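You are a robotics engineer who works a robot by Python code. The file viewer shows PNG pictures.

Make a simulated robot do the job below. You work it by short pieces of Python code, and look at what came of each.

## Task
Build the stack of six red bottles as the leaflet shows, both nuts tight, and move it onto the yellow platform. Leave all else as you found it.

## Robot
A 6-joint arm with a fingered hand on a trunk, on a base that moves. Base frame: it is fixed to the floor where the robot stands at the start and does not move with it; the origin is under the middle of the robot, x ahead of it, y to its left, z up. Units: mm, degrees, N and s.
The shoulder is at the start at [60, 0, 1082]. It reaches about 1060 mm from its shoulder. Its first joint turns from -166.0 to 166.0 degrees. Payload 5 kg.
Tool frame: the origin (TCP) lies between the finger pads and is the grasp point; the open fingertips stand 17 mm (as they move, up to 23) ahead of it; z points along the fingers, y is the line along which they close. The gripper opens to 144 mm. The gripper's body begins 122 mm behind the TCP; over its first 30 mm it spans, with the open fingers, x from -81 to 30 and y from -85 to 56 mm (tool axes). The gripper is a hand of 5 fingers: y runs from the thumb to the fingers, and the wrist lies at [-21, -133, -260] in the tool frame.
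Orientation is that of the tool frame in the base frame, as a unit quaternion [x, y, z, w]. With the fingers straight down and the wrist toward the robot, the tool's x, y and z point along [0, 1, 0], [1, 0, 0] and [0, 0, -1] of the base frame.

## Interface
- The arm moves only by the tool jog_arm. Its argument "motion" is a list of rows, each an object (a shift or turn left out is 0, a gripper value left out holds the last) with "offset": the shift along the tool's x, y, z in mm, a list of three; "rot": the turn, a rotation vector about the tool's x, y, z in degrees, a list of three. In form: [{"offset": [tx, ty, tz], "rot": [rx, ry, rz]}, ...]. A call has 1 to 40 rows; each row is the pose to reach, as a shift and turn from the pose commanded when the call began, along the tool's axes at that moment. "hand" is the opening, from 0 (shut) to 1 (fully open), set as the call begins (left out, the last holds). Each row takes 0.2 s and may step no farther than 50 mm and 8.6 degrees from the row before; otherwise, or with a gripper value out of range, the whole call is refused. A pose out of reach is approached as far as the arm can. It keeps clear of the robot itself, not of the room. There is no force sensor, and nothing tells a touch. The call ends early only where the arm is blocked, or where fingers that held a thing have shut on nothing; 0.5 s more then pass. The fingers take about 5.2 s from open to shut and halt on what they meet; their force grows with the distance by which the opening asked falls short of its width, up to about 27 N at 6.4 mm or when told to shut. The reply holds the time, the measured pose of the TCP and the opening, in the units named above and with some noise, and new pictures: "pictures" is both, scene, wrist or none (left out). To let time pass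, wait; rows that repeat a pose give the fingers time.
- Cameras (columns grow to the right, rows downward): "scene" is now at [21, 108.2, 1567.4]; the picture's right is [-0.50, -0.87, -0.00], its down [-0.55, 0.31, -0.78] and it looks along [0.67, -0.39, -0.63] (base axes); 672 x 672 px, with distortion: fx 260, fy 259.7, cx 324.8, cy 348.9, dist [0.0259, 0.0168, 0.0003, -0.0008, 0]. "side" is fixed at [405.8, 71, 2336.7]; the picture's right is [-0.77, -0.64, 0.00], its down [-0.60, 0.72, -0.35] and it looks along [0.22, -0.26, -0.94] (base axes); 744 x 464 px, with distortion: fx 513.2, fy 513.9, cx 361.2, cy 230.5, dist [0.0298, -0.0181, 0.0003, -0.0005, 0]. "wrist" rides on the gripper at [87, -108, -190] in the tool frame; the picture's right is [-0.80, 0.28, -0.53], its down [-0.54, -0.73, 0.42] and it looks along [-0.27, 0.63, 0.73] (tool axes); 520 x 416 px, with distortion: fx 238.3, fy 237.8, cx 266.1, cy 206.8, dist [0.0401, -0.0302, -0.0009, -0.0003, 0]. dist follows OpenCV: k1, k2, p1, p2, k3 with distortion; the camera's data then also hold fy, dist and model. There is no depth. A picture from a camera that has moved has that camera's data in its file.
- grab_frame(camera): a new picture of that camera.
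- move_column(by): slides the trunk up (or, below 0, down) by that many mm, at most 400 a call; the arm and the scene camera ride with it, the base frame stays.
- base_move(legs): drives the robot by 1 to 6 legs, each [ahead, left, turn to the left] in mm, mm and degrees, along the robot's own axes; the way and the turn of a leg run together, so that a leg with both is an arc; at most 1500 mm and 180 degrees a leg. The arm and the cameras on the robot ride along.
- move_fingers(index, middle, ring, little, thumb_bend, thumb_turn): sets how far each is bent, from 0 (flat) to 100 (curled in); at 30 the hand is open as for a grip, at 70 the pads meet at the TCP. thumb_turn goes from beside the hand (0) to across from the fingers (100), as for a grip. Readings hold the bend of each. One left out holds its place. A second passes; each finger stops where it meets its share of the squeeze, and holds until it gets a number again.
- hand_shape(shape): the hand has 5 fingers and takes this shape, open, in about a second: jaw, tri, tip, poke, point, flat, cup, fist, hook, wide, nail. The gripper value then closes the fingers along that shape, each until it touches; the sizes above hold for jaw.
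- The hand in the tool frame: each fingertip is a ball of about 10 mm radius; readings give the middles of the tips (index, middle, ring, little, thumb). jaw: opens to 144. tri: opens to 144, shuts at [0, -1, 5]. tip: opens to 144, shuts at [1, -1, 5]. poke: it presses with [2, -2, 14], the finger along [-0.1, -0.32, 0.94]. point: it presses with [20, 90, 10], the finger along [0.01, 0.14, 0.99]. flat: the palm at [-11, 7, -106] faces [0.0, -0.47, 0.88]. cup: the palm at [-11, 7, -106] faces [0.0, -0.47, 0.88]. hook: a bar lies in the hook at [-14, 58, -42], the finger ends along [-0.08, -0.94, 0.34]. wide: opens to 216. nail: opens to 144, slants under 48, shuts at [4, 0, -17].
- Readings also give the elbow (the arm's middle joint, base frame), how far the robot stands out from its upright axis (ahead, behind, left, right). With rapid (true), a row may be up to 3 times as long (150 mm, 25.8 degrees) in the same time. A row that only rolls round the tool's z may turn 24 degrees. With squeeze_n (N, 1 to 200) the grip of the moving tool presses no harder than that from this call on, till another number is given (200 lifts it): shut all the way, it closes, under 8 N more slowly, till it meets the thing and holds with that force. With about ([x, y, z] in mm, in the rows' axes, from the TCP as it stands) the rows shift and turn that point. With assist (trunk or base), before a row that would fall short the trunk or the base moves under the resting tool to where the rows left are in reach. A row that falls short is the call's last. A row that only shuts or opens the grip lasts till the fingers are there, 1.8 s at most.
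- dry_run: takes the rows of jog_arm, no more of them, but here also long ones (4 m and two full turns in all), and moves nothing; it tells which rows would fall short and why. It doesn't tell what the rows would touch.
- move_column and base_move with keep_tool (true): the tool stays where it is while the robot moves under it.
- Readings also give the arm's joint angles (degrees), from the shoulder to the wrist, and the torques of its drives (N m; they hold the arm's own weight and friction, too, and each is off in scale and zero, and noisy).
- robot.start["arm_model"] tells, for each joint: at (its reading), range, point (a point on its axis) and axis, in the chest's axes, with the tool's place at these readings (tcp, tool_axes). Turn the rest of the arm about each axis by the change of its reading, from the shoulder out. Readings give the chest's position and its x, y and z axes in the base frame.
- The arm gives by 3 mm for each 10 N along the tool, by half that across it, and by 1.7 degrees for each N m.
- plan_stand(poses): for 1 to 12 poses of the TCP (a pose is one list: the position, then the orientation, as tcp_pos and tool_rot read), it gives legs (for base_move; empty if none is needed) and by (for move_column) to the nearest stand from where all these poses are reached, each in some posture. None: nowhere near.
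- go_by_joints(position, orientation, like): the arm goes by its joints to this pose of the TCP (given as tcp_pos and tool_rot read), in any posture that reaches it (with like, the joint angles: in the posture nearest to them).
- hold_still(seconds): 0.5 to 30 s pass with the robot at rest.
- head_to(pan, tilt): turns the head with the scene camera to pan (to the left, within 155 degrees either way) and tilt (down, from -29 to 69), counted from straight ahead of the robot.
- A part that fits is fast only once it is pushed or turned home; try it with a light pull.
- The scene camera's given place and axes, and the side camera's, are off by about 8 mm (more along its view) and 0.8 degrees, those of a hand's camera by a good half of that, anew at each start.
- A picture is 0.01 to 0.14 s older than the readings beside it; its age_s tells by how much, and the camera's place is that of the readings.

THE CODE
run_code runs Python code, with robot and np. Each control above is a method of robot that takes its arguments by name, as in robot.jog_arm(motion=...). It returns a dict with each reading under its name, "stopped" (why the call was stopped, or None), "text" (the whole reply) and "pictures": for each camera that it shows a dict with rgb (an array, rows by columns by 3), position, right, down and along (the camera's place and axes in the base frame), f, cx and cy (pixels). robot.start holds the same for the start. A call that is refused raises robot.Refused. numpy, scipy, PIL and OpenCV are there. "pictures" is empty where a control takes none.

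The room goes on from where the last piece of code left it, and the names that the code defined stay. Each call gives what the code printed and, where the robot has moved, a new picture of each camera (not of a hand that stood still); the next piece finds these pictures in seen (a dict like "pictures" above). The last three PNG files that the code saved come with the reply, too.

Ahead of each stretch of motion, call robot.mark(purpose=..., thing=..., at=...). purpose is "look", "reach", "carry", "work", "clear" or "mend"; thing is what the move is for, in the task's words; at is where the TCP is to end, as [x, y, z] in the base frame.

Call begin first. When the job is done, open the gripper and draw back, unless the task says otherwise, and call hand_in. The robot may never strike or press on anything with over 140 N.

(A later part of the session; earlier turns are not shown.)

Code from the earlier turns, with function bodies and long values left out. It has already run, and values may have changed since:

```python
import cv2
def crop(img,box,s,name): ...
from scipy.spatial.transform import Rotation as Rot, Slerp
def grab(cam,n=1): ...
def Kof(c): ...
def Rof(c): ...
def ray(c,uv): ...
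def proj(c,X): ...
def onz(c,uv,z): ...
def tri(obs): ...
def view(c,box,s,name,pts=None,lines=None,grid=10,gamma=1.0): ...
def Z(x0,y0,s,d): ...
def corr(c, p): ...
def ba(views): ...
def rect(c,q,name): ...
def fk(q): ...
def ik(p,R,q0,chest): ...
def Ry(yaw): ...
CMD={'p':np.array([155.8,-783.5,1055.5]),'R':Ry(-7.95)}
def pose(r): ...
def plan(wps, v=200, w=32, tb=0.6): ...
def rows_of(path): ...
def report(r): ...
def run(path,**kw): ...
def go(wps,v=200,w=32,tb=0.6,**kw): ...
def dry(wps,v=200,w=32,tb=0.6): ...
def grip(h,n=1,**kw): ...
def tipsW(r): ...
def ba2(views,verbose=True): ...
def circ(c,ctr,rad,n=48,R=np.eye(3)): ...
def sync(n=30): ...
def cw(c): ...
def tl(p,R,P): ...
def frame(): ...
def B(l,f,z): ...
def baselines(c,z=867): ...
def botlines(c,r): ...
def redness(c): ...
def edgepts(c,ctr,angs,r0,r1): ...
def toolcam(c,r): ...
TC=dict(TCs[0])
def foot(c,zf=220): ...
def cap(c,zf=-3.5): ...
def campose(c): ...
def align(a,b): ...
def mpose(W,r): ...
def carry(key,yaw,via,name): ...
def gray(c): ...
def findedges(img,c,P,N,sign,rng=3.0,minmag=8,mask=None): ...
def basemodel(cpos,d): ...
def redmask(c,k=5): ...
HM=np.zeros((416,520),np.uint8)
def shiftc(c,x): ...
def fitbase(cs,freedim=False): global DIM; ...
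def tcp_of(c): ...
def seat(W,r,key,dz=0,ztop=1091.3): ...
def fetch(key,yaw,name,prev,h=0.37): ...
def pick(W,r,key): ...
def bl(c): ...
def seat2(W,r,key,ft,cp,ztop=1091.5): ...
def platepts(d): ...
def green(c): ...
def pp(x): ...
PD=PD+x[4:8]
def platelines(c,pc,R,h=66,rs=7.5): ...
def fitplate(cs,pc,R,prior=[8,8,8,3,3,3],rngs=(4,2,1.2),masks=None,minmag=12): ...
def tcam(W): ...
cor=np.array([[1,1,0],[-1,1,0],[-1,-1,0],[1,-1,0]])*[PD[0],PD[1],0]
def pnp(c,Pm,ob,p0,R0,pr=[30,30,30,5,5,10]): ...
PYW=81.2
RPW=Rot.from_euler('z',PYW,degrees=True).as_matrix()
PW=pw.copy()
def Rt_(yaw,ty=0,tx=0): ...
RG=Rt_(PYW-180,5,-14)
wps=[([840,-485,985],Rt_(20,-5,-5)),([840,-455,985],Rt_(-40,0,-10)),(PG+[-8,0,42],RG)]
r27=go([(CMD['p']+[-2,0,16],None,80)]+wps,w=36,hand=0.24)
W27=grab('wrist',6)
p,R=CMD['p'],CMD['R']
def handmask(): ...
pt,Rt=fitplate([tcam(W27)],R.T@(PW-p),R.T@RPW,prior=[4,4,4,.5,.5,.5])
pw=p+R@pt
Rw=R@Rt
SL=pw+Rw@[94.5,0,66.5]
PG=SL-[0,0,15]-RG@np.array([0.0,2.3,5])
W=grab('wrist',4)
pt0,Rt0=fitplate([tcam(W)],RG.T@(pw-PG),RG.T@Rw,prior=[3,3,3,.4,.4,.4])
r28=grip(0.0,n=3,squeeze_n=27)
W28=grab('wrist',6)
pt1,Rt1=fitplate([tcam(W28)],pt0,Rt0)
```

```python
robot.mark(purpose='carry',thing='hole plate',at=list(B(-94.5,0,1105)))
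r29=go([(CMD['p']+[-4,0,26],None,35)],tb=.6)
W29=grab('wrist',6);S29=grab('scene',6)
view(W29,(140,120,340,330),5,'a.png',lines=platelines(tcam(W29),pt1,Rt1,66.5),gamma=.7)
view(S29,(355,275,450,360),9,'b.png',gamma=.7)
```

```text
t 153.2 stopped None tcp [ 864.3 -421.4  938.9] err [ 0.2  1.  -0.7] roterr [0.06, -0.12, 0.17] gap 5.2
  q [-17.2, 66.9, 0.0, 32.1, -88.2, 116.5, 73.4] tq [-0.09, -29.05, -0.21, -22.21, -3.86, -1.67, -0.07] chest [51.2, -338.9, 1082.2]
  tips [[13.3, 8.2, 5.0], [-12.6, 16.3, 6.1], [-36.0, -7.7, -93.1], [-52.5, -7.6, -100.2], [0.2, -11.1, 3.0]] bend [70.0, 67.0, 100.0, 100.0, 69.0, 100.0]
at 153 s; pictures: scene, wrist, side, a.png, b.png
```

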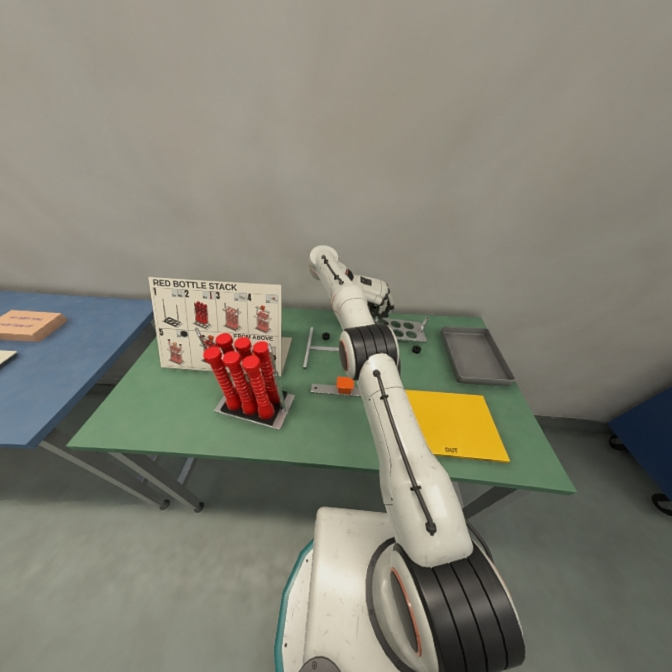

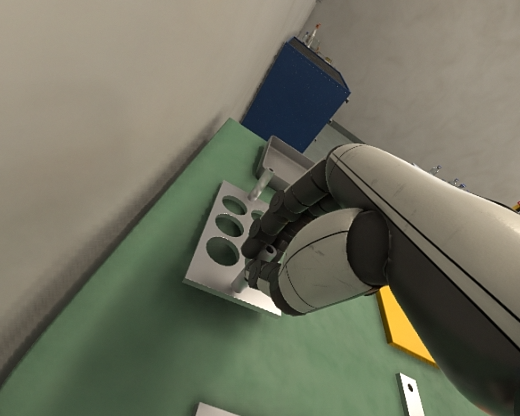

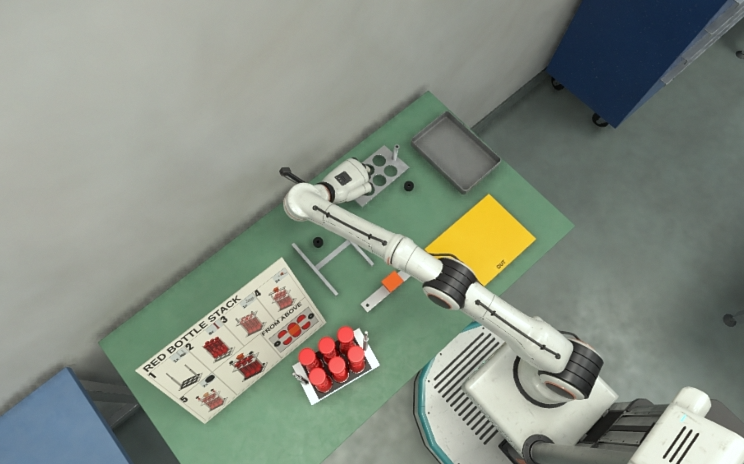

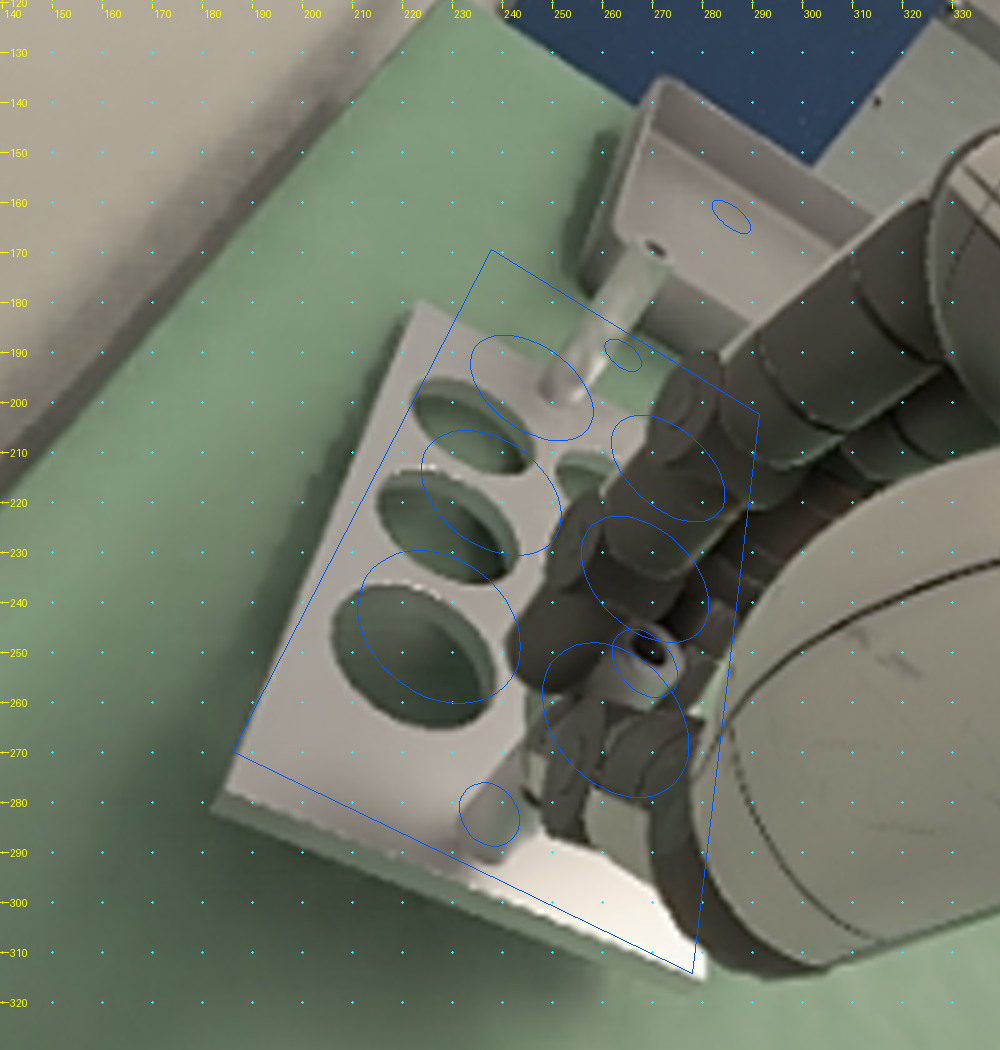

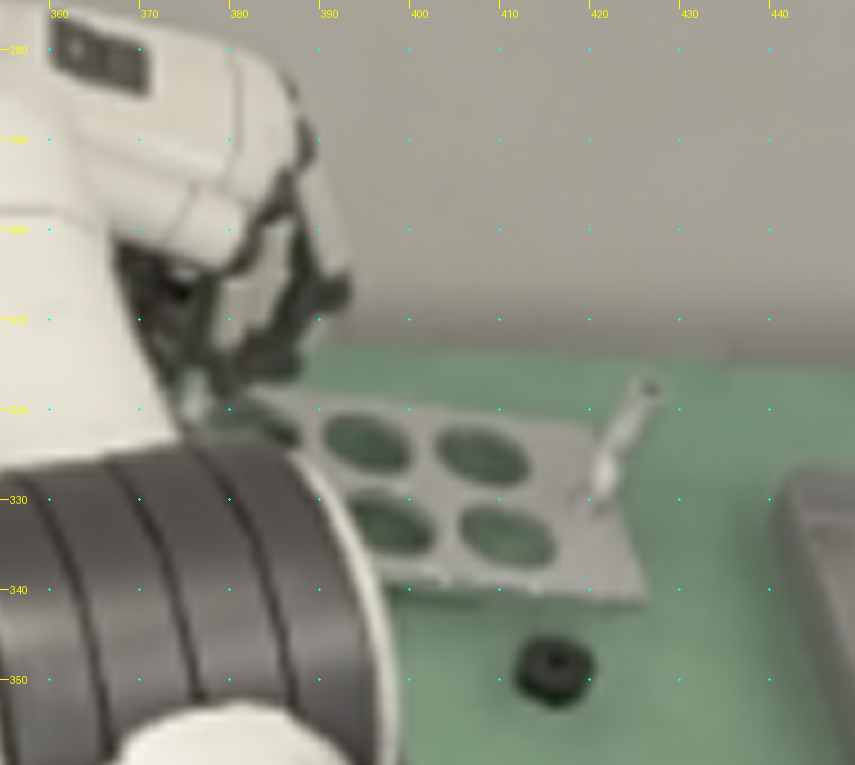

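```python
HM2=np.zeros((416,520),np.uint8);cv2.fillPoly(HM2,[np.array([(238,248),(250,215),(275,186),(340,138),(520,200),(520,416),(440,416),(385,300),(295,320),(278,313),(262,296),(244,289),(240,295),(228,290),(231,276),(242,264)])],1)
def handmask(): return HM2>0
KP=np.array([[-PD[0],-PD[1],0],[PD[0],-PD[1],0],[-94.5,0,66.5],[94.5,0,66.5],[-52,-26,0],[0,-26,0],[52,-26,0]])
ob=np.array(list(Z(140,120,5,dict(a=(419,299),b=(224,788),c=(655,248),d=(648,647),e=(473,425),f=(446,525),g=(414,655))).values()))
pt,Rt=pnp(TC,KP,ob,pt1,Rt1,pr=[30,30,30,15,15,15])
pt,Rt=fitplate([tcam(W29)],pt,Rt,rngs=(1.5,1.0))
def pstate(pt,Rt):
    pw=CMD['p']+CMD['R']@pt;Rw=CMD['R']@Rt
    print('sleeve top in tool',pt+Rt@[94.5,0,66.5],'world',pw,'rpy',Rot.from_matrix(Rw).as_euler('xyz',degrees=True),'corner z',(pw+cor@Rw.T)[:,2]);return pw,Rw
pstate(pt,Rt);print(pt1+Rt1@[94.5,0,66.5])
view(W29,(140,120,340,330),5,'a.png',lines=platelines(tcam(W29),pt,Rt,66.5),gamma=.7)
pt2,Rt2=pt,Rt
```

```text
pnp [  5.3 -10.    9.3   8.1   0.2  -3.3] 0.5810502132095507
platefit [74] med px 0.09 [-0.0, -0.17, -0.44, -0.09, 0.16, 0.07] sd [0.17, 0.55, 1.04, 0.18, 0.48, 0.2]
sleeve top in tool [-0.4  9.7 -9.2] world [ 855.1 -514.2  872.7] rpy [-0.2 -7.4 85.4] corner z [886.4 858.4 858.9 886.9]
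[-1.   7.3 -8.4]
at 153 s; pictures: a.png
```

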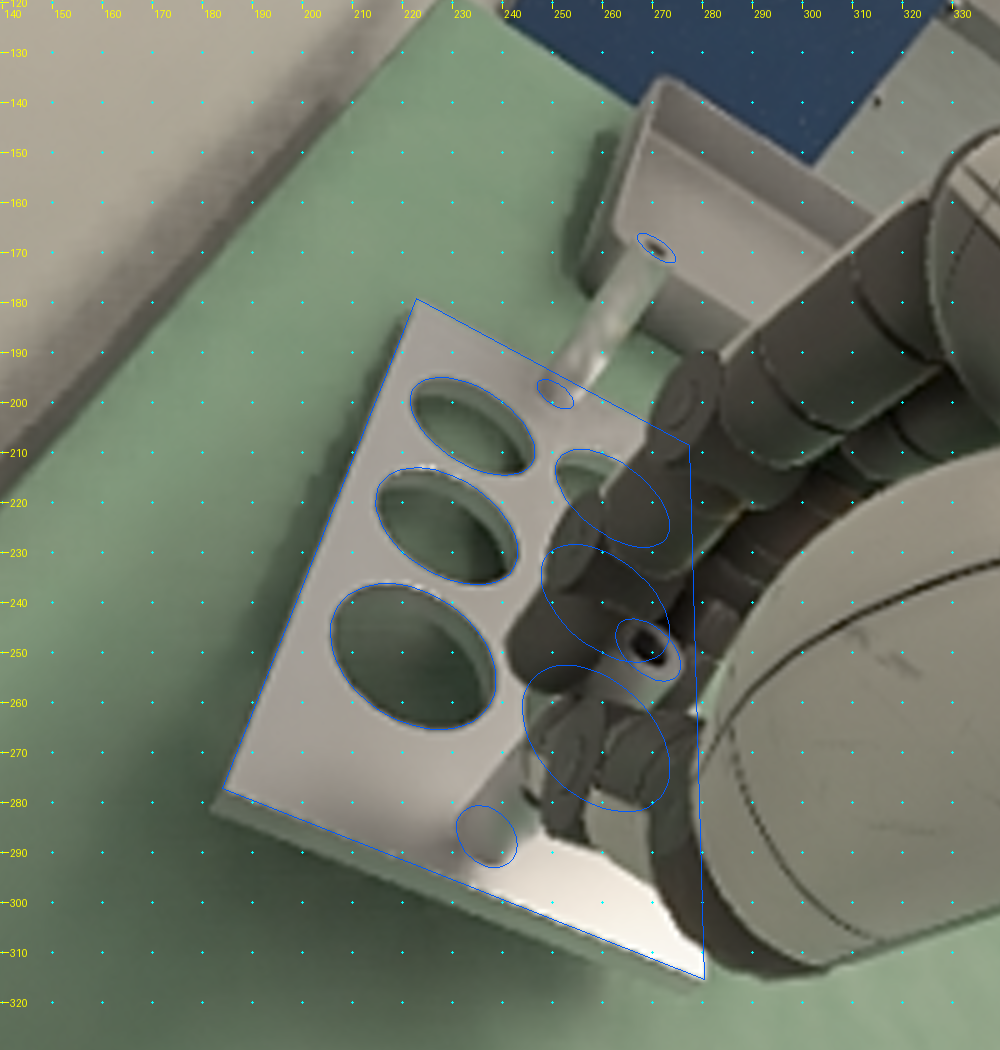

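```python
ax=(CMD['R']@Rt2)[:,1]
Rn=Rot.from_rotvec(ax*np.radians(8.5)).as_matrix()@CMD['R']
print(Rot.from_matrix(Rn@Rt2).as_euler('xyz',degrees=True))
wps=[(CMD['p']+[-12,0,14],Rn,25)];dry(wps,w=8)
r30=go(wps,w=8)
W30=grab('wrist',6)
pt,Rt=fitplate([tcam(W30)],pt2,Rt2);pstate(pt,Rt)
view(W30,(140,120,340,330),5,'a.png',lines=platelines(tcam(W30),pt,Rt,66.5),gamma=.7)
```

```text
[-0.2  1.1 85.4]
9 every row is in reach
fingertips at the last pose, as now bent (base frame): [[864.0, -433.0, 953.0], [838.0, -438.0, 953.0], [815.0, -374.0, 1032.0], [798.0, -368.0, 1037.0], [854.0, -413.0, 946.0]]
t 155.5 stopped None tcp [ 852.6 -421.9  953. ] err [ 0.5  0.5 -0.6] roterr [0.13, 0.18, -0.12] gap 5.2
  q [-19.6, 66.5, 0.0, 35.2, -98.0, 121.1, 73.5] tq [-0.45, -28.5, -0.52, -21.79, -4.28, -1.69, -0.08] chest [51.2, -338.8, 1082.2]
  tips [[12.7, 8.5, 5.0], [-12.9, 18.1, 6.8], [-35.9, -7.9, -87.3], [-51.4, -10.5, -95.3], [0.2, -9.2, 3.2]] bend [70.0, 65.0, 99.0, 100.0, 68.0, 100.0]
platefit [26] med px 0.13 [-4.43, 9.13, 17.62, -7.06, 2.1, 0.11] sd [0.49, 1.11, 2.05, 0.43, 1.01, 0.27]
sleeve top in tool [-8.   7.5 16.9] world [ 837.1 -537.6  887.9] rpy [-1.8  8.3 85.2] corner z [870.6 901.6 905.2 874.1]
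at 155 s; pictures: scene, wrist, side, a.png
```

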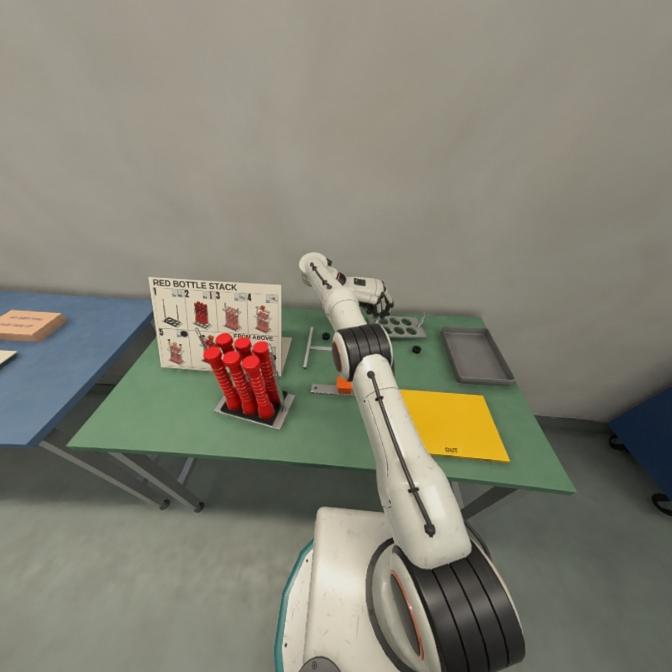

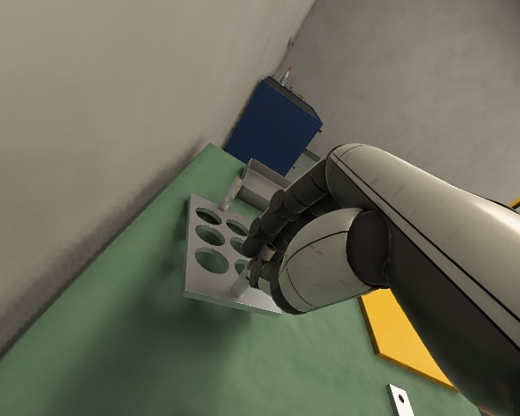

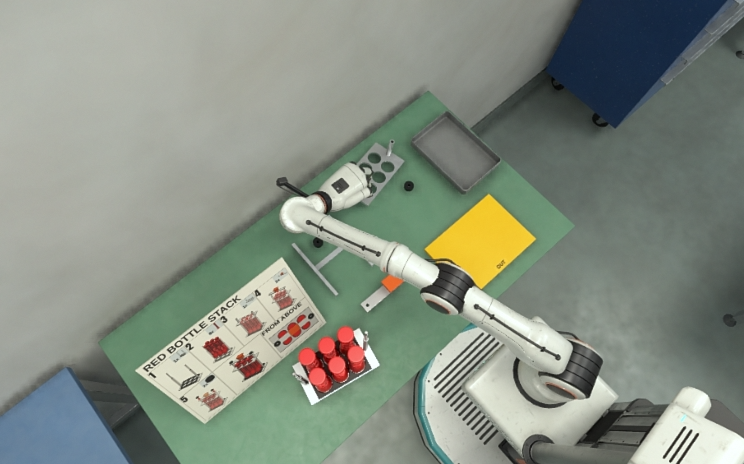

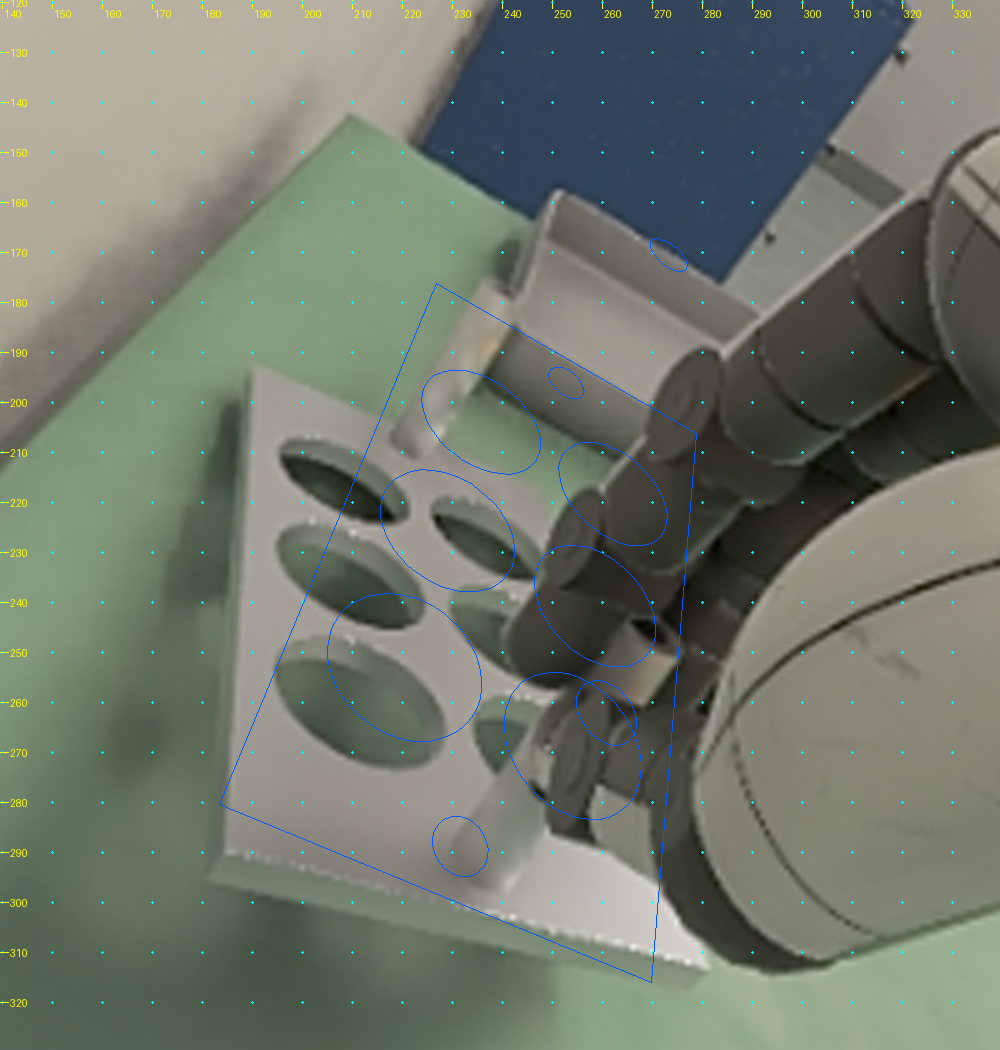

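```python
ob=np.array(list(Z(140,120,5,dict(a=(252,366),b=(224,846),c=(502,288),d=(648,629),e=(345,481),f=(351,576),g=(360,702),h=(710,969))).values()))
pt,Rt=pnp(TC,np.r_[KP,[[PD[0],PD[1],0]]],ob,pt2,Rt2,pr=[50,50,50,25,25,25])
pt,Rt=fitplate([tcam(W30)],pt,Rt,rngs=(1.5,1.0));pw,Rw=pstate(pt,Rt);pt3,Rt3=pt,Rt
L=platelines(tcam(W30),pt,Rt,66.5)+[proj(TC,pt+(cor[[0,3]]-[0,0,t])@Rt.T) for t in (4,6)]
view(W30,(170,230,300,330),9,'a.png',lines=L,gamma=.7)
for rr in (r27,r28,r29,r30): print(rr['joint torques'])
```

```text
pnp [ 15.8 -19.4  14.4  13.5   4.7  -8.4] 0.6481507805414992
platefit [66] med px 0.06 [0.02, -0.02, -0.94, -0.25, 0.08, 0.08] sd [0.23, 0.59, 1.08, 0.17, 0.2, 0.2]
sleeve top in tool [-0.5 15.2 -7. ] world [ 861.6 -512.8  882.8] rpy [ -3.3 -10.8  96.4] corner z [899.8 859.2 865.7 906.4]
[-0.15, -27.63, -0.34, -19.74, -2.96, -1.39, -0.1]
[0.37, -29.05, -0.22, -21.54, -3.64, -1.58, -0.11]
[-0.09, -29.05, -0.21, -22.21, -3.86, -1.67, -0.07]
[-0.45, -28.5, -0.52, -21.79, -4.28, -1.69, -0.08]
at 155 s; pictures: a.png
```

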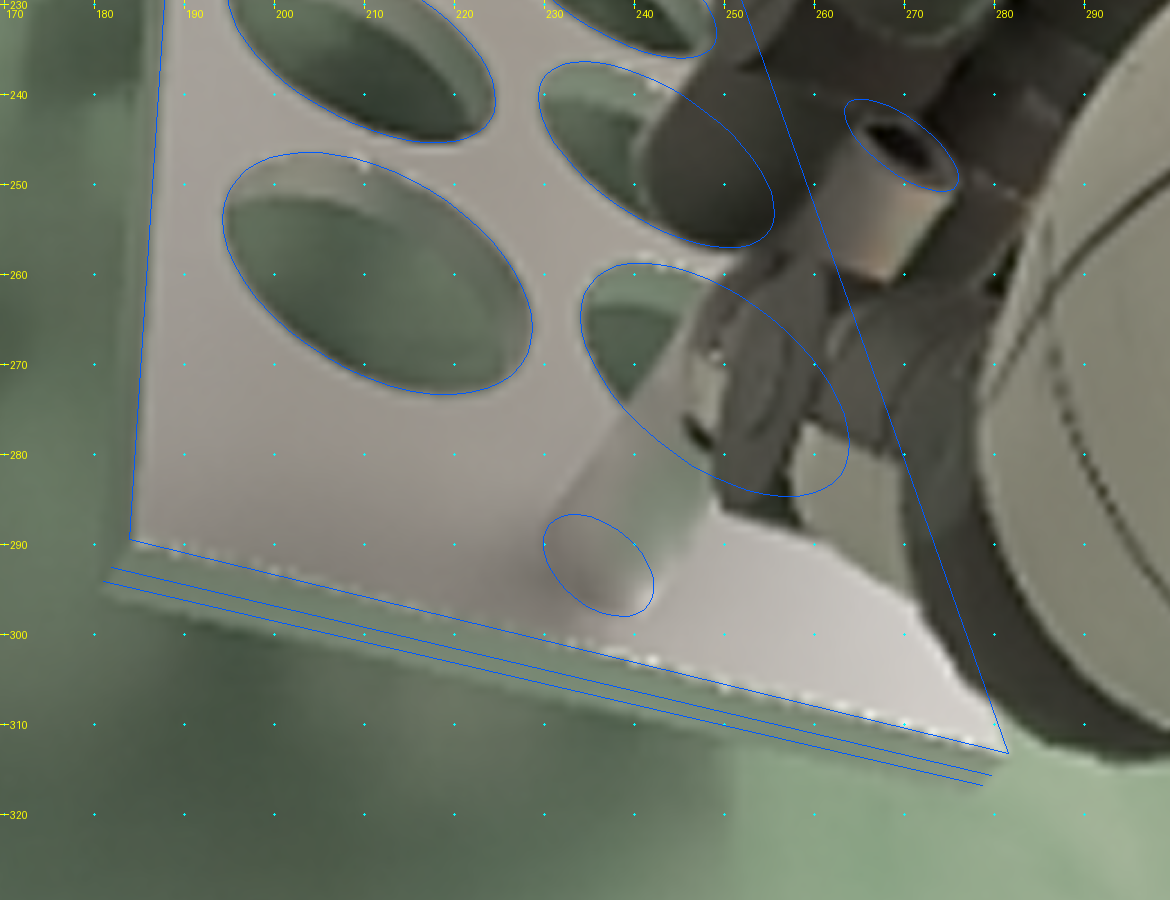

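```python
robot.mark(purpose='mend',thing='hole plate',at=list(PG))
r=go([(PG+[-6,0,22],RG,25),(PG+[-4,0,0.5],None,25)],w=8)
r31=grip(0.3)
W31=grab('wrist',6)
view(W31,(140,120,340,330),5,'a.png',lines=platelines(tcam(W31),pt1,Rt1,66.5),gamma=.7)
```

```text
t 158.4 stopped None tcp [ 864.4 -422.4  912.9] err [ 0.3  0.  -1.2] roterr [-0.14, -0.03, -0.19] gap 4.9
  q [-17.2, 67.9, 0.0, 33.9, -86.8, 114.0, 77.1] tq [0.22, -28.57, -0.45, -20.74, -3.4, -1.42, -0.04] chest [51.2, -338.8, 1082.2]
  tips [[11.9, 7.1, 3.5], [-14.4, 15.7, 5.8], [-35.5, -5.5, -92.7], [-53.4, -7.0, -99.8], [-0.3, -6.5, 2.1]] bend [71.0, 66.0, 100.0, 100.0, 70.0, 100.0]
t 160.1 stopped None tcp [ 864.5 -422.3  913.7] err [ 0.4  0.1 -0.4] roterr [-0.14, 0.08, -0.2] gap 43.9
  q [-17.2, 68.4, 0.0, 33.1, -87.1, 114.5, 76.5] tq [-0.15, -27.81, -0.13, -20.12, -3.07, -1.14, -0.11] chest [51.1, -338.9, 1082.2]
  tips [[12.0, 32.3, 5.9], [-12.1, 32.6, 4.6], [-34.0, -9.5, -81.0], [-51.0, -11.9, -87.8], [-0.5, -31.2, 3.6]] bend [58.0, 58.0, 96.0, 96.0, 58.0, 100.0]
at 160 s; pictures: scene, wrist, side, a.png
```

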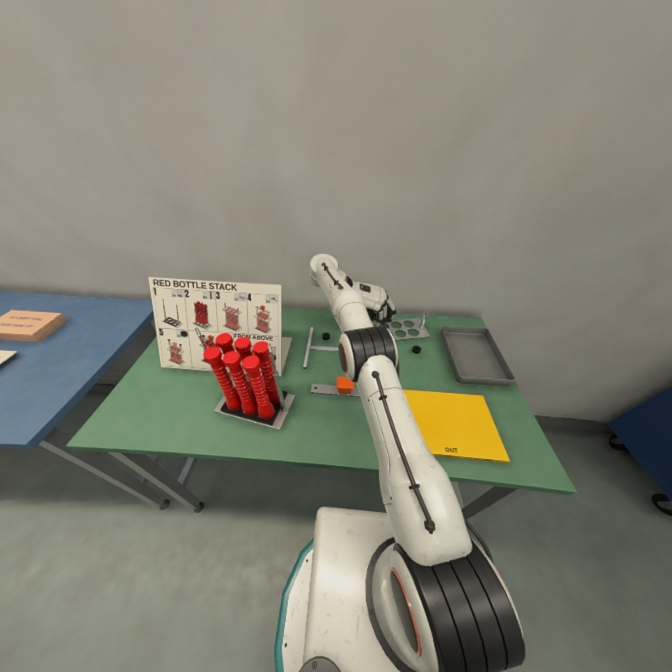

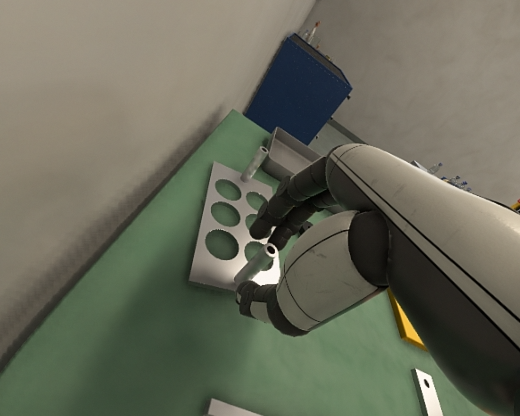

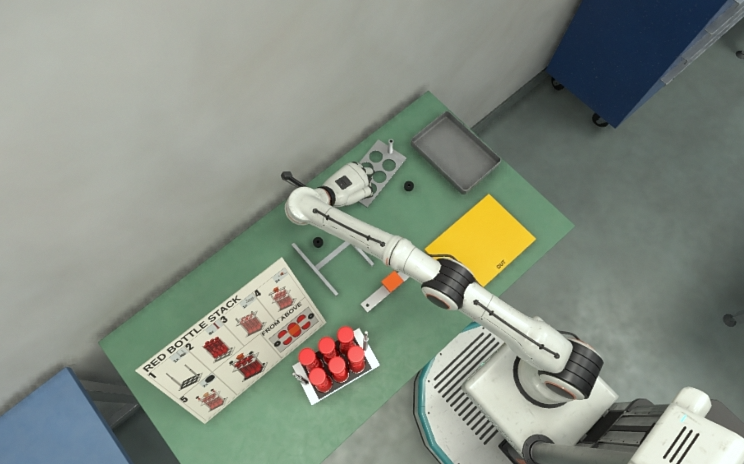

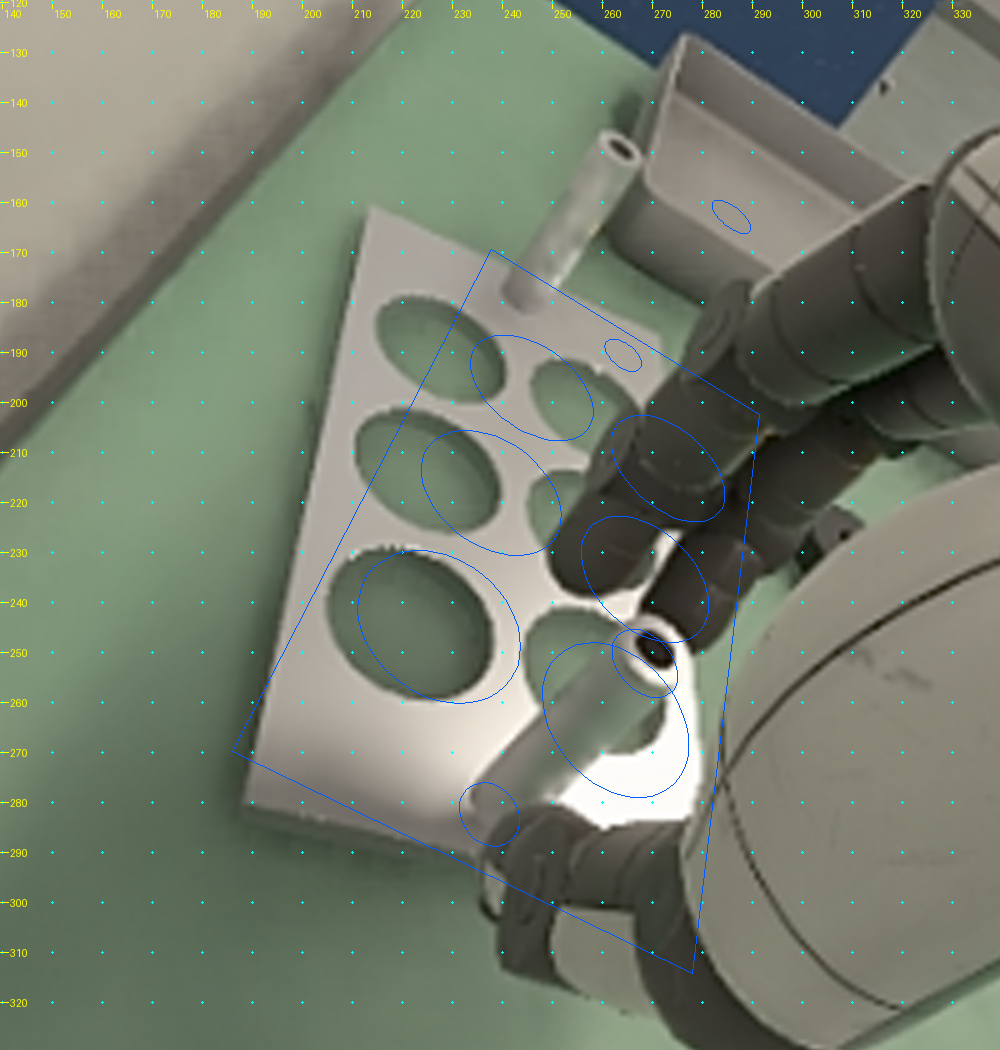

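```python
ob=np.array(list(Z(140,120,5,dict(a=(369,204),b=(242,803),c=(621,150),d=(655,649),e=(442,349),f=(428,471),g=(411,624))).values()))
pt,Rt=pnp(TC,KP,ob,pt1,Rt1,pr=[50,50,50,25,25,25])
def handmask(): return HM>0
pt,Rt=fitplate([tcam(W31)],pt,Rt,rngs=(1.5,1.0));pw,Rw=pstate(pt,Rt)
PYW=Rot.from_matrix(Rw).as_euler('xyz',degrees=True)[2];PW=np.r_[pw[:2],858];RPW=Rot.from_euler('z',PYW,degrees=True).as_matrix()
RG=Rt_(PYW-90,0,-0.5)
wps=[(CMD['p']+[0,0,50],None,80),(np.r_[PW[:2],962],RG,120),(np.r_[PW[:2],905],RG,70)]
dry(wps,w=36)
robot.mark(purpose='reach',thing='hole plate',at=list(np.r_[PW[:2],865]))
r32=go(wps,w=36,hand=0.91)
W32=grab('wrist',6);p,R=CMD['p'],CMD['R']
HM3=np.zeros((416,520),np.uint8);cv2.fillPoly(HM3,[np.array([(254,205),(285,160),(340,138),(520,200),(520,416),(440,416),(385,300),(300,352),(262,368),(225,368),(209,358),(211,332),(232,308),(262,292),(280,245),(272,225),(258,218)])],1)
def handmask(): return HM3>0
pt,Rt=fitplate([tcam(W32)],R.T@(PW-p),R.T@RPW,prior=[4,4,4,.5,.5,.5]);pw,Rw=pstate(pt,Rt)
view(W32,(100,120,360,390),4.5,'a.png',lines=platelines(tcam(W32),pt,Rt,66.5),gamma=.75)
```

```text
pnp [ 19.6  -0.3   1.3   1.6   2.8 -12.5] 0.47285872876136636
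platefit [73] med px 0.06 [-0.05, 0.78, 0.39, -0.38, 0.12, -0.04] sd [0.17, 0.57, 0.91, 0.19, 0.26, 0.12]
sleeve top in tool [-2.3 10.7 -7.9] world [ 867.  -524.7  857.9] rpy [-0.1  0.2 94.4] corner z [857.5 858.1 858.3 857.7]
25 every row is in reach
fingertips at the last pose, as now bent (base frame): [[898.0, -510.0, 899.0], [900.0, -534.0, 900.0], [859.0, -560.0, 986.0], [858.0, -576.0, 993.0], [835.0, -527.0, 900.0]]
t 166.0 stopped None tcp [ 867.1 -525.9  903.8] err [ 0.1 -1.2 -1.2] roterr [0.06, 0.1, -0.04] gap 131.6
  q [10.5, 43.5, 0.0, 72.7, 17.7, 36.3, -51.3] tq [-0.48, -25.95, -0.23, -22.66, 0.71, -1.8, -0.04] chest [50.6, -339.8, 1083.2]
  tips [[12.2, 75.0, 6.3], [-11.9, 75.0, 6.4], [-35.1, -9.3, -78.5], [-51.6, -12.3, -88.1], [-0.1, -77.1, 4.8]] bend [34.0, 34.0, 95.0, 96.0, 34.0, 98.0]
platefit [90] med px 0.09 [0.73, -1.08, -0.59, -0.13, 0.1, 0.18] sd [0.06, 0.12, 0.25, 0.18, 0.18, 0.08]
sleeve top in tool [ 95.1  -0.8 -20.3] world [ 865.9 -524.1  858.6] rpy [-0.1 -0.1 94.2] corner z [858.6 858.3 858.5 858.9]
at 166 s; pictures: scene, wrist, side, a.png
```

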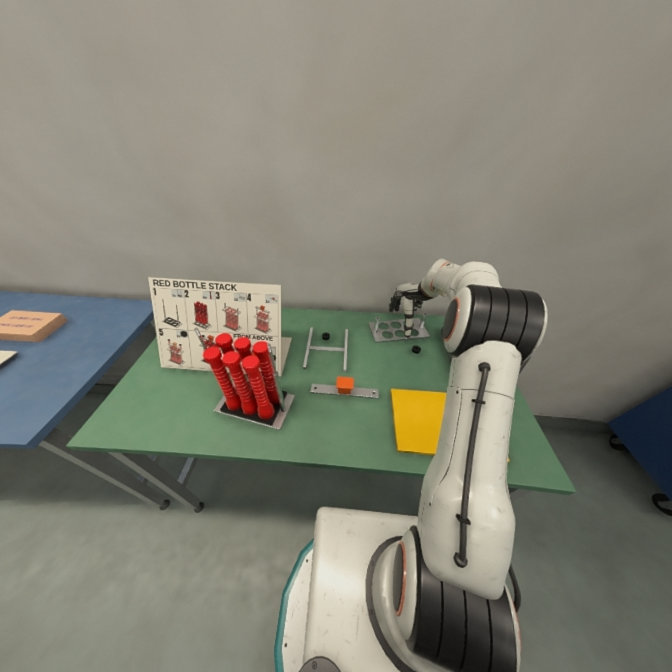

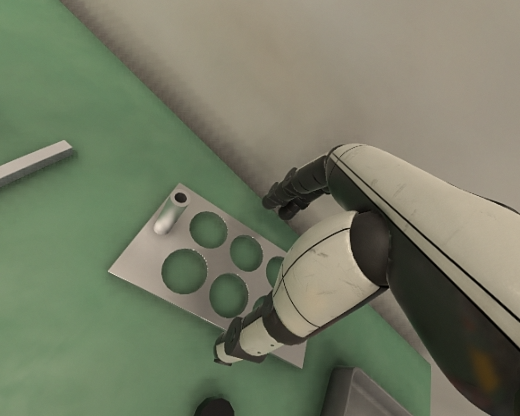

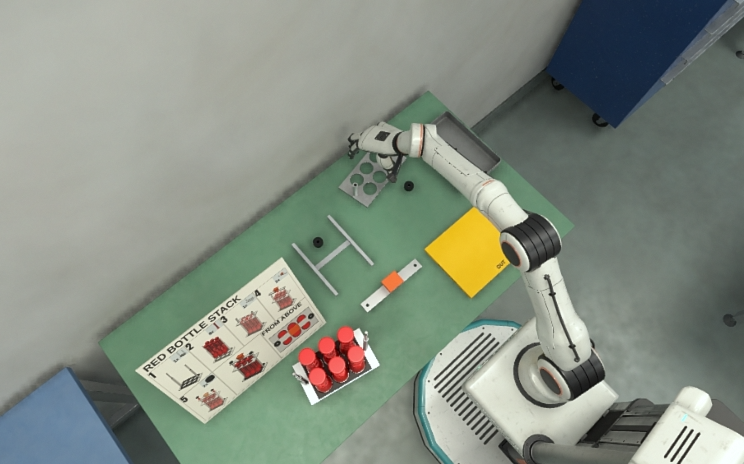

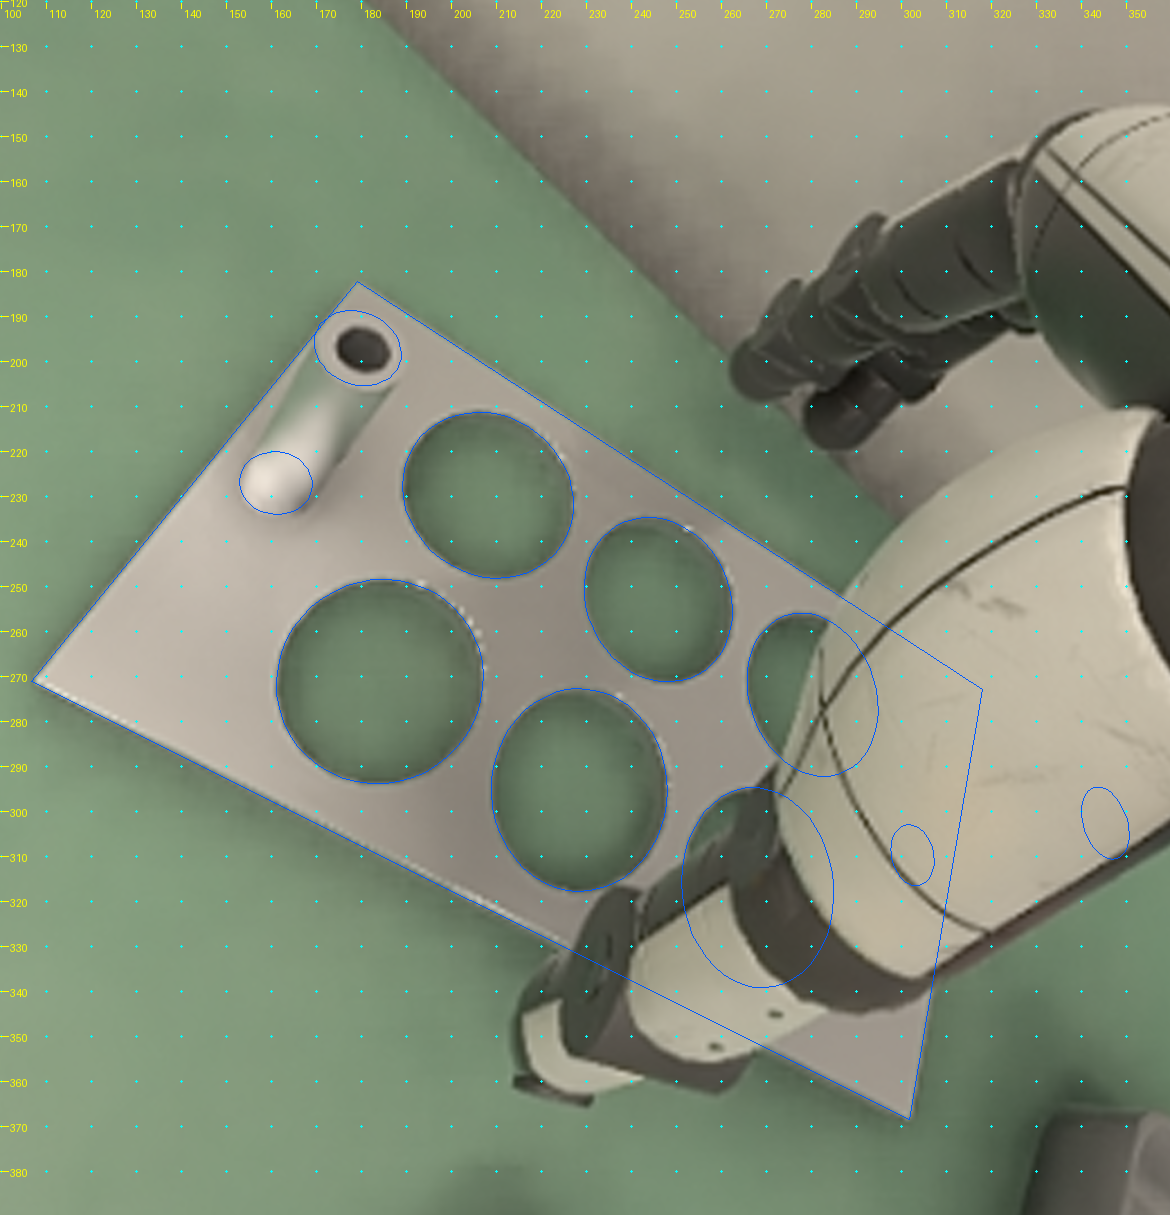

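```python
PG=np.r_[pw[:2],865.3]+[0.3,0,0];RG=Rt_(4.2,0,-0.5)
r33=go([(PG+[0,0,8],RG,45),(PG,None,20)],tb=.4)
W=grab('wrist',4);pt0,Rt0=fitplate([tcam(W)],RG.T@(pw-PG),RG.T@Rw,prior=[4,4,4,.5,.5,.5]);print(pt0)
r34=grip(0.0,squeeze_n=22)
W34=grab('wrist',6);pt1,Rt1=fitplate([tcam(W34)],pt0,Rt0);print(pt1)
view(W34,(100,120,360,390),4.5,'a.png',lines=platelines(tcam(W34),pt1,Rt1,66.5),gamma=.7)
```

```text
t 167.7 stopped None tcp [ 867.  -524.6  866.8] err [ 0.8 -0.5  1.5] roterr [-0.02, 0.01, 0.1] gap 131.5
  q [10.4, 46.1, 0.0, 74.1, 22.1, 32.2, -54.0] tq [0.07, -25.18, -0.24, -21.07, 0.68, -1.45, -0.12] chest [50.5, -339.9, 1083.2]
  tips [[12.2, 75.0, 6.3], [-11.9, 75.0, 6.4], [-35.1, -9.3, -78.5], [-51.6, -12.3, -88.1], [-0.1, -77.1, 4.8]] bend [34.0, 34.0, 95.0, 96.0, 34.0, 98.0]
platefit [72] med px 0.09 [-0.28, -0.62, 1.76, -0.05, -0.05, 0.18] sd [0.06, 0.13, 0.18, 0.18, 0.14, 0.1]
[-0.3 -1.   8.5]
t 169.4 stopped None tcp [ 867.1 -524.5  867.1] err [ 0.9 -0.4  1.8] roterr [-0.09, -0.23, 0.26] gap 110.1
  q [10.4, 46.0, 0.0, 74.2, 22.4, 31.9, -54.2] tq [-0.2, -23.96, -0.09, -19.75, 0.61, -1.21, -0.15] chest [50.3, -339.8, 1083.2]
  tips [[12.4, 64.2, 6.3], [-12.3, 64.0, 6.3], [-34.8, -8.6, -83.3], [-50.6, -10.0, -90.8], [0.0, -66.4, 4.1]] bend [40.0, 40.0, 97.0, 98.0, 39.0, 99.0]
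platefit [72] med px 0.09 [-0.03, -0.06, 0.29, 0.23, 0.05, 0.0] sd [0.06, 0.13, 0.18, 0.19, 0.14, 0.09]
[-0.3 -1.   8.8]
at 169 s; pictures: scene, wrist, side, a.png
```

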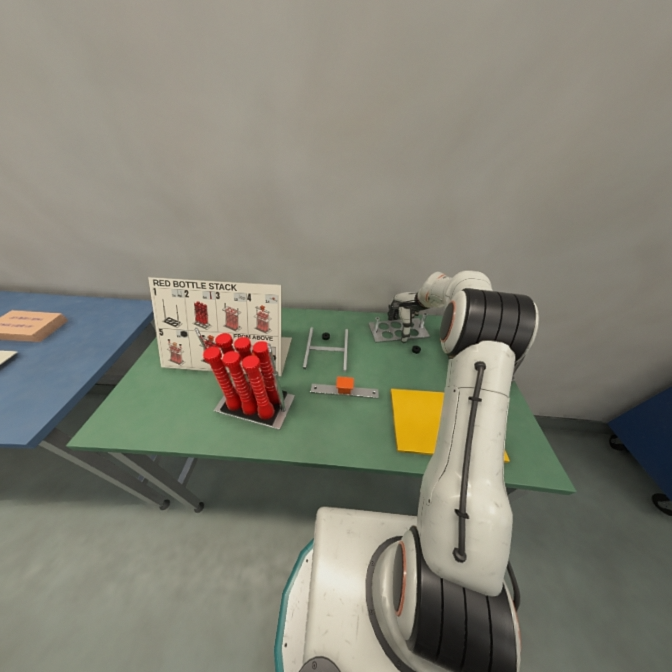

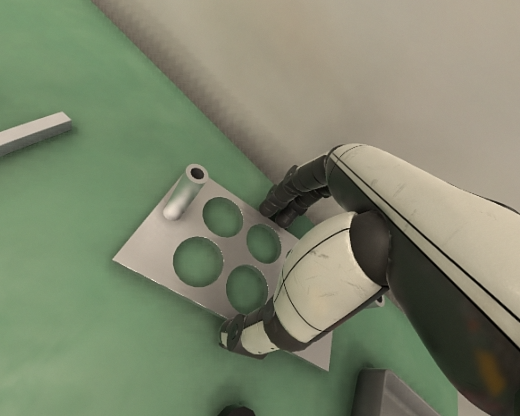

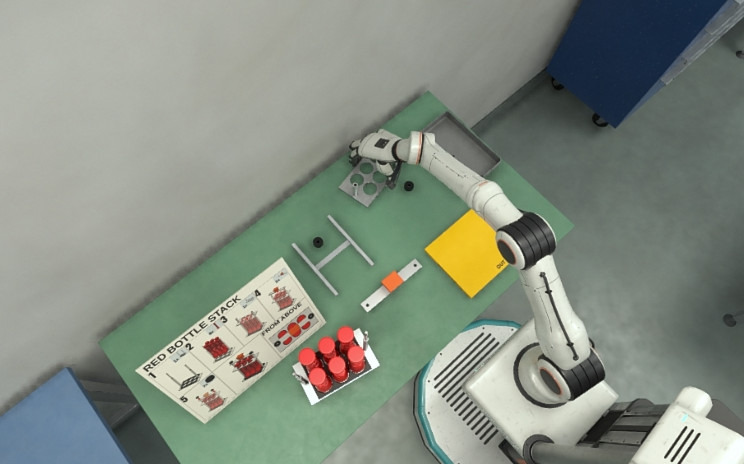

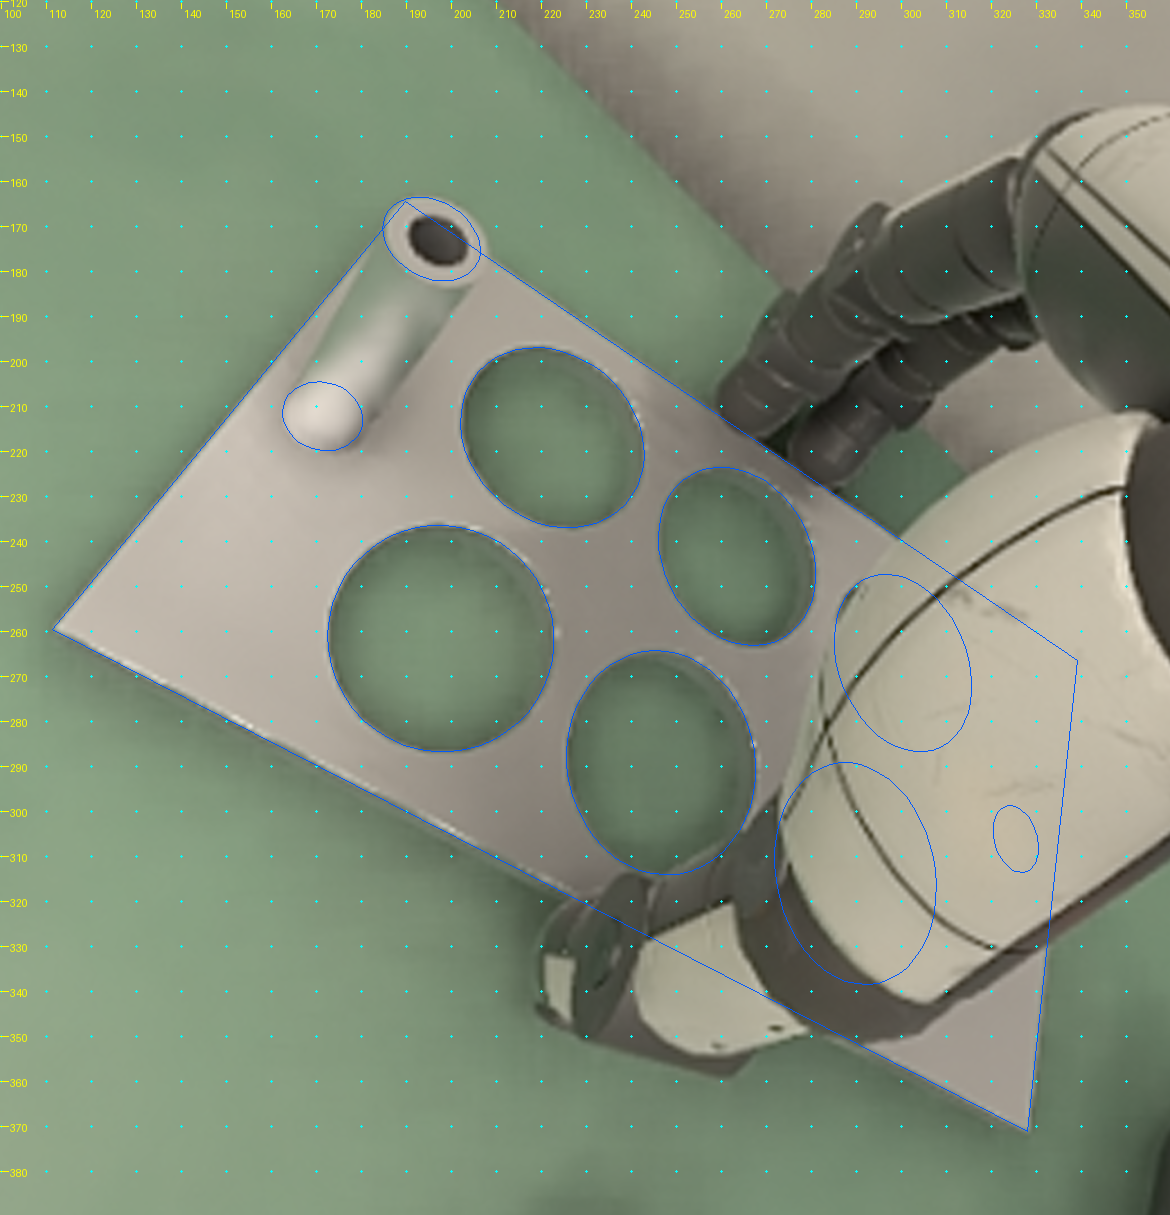

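```python
robot.mark(purpose='carry',thing='hole plate',at=list(B(0,0,1060)))
r35=go([(CMD['p']+[0,0,28],None,25)],tb=.6)
W35=grab('wrist',6);pt2,Rt2=fitplate([tcam(W35)],pt1,Rt1);print(pt2);pstate(pt2,Rt2)
view(W35,(100,120,360,390),4.5,'a.png',lines=platelines(tcam(W35),pt2,Rt2,66.5),gamma=.7)
```

```text
time_s: 170.9
tcp_pos: [867.5, -524.9, 886.5]
tool_rot: [0.679, 0.734, 0.003, 0.003]
finger_gap: 94.6
shape: tri
bend: [43.0, 44.0, 96.0, 97.0, 44.0, 99.0]
fingertips: [[12.3, 57.8, 5.3], [-13.5, 56.3, 5.0], [-34.9, -10.4, -79.7], [-51.4, -11.8, -89.0], [0.0, -57.9, 4.6]]
joint angles: [10.5, 44.5, 0.0, 73.7, 19.8, 34.1, -52.6]
joint torques: [-0.2, -25.04, -0.45, -22.72, 0.72, -1.5, -0.09]
elbow: [370.6, -434.9, 1307.1]
joints allow a turn about the tool's z of: [10.0, -50.0]
trunk travel left (down, up): [-491.0, 99.0]
robot x, y, heading: [49.6, -341.6, -8.0]
stands out: [938.0, 319.0, 319.0, 319.0]
chest position: [50.5, -339.8, 1083.2]
chest axes: [[0.9904, -0.1384, -0.0016], [0.1384, 0.9904, -0.0001], [0.0016, -0.0001, 1.0]]
head pan, tilt: [4.9, 44.9]
stopped in row 6: the held thing left the tool; the commanded pose is now the measured one
t 170.9 stopped stopped in row 6: the held thing left the tool; the commanded pose is now the measured one tcp [ 867.5 -524.9  886.5] err [0. 0. 0.] roterr [0.0, 0.0, 0.0] gap 94.6
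  q [10.5, 44.5, 0.0, 73.7, 19.8, 34.1, -52.6] tq [-0.2, -25.04, -0.45, -22.72, 0.72, -1.5, -0.09] chest [50.5, -339.8, 1083.2]
  tips [[12.3, 57.8, 5.3], [-13.5, 56.3, 5.0], [-34.9, -10.4, -79.7], [-51.4, -11.8, -89.0], [0.0, -57.9, 4.6]] bend [43.0, 44.0, 96.0, 97.0, 44.0, 99.0]
platefit [81] med px 0.08 [0.32, 0.81, 18.98, -0.18, 0.06, -0.01] sd [0.06, 0.13, 0.21, 0.19, 0.17, 0.09]
[ 0.  -0.2 27.7]
sleeve top in tool [ 94.4   0.4 -39. ] world [ 867.5 -524.9  858.8] rpy [-0.1 -0.1 94.3] corner z [858.9 858.4 858.6 859.1]
at 172 s; pictures: scene, wrist, side, a.png
```

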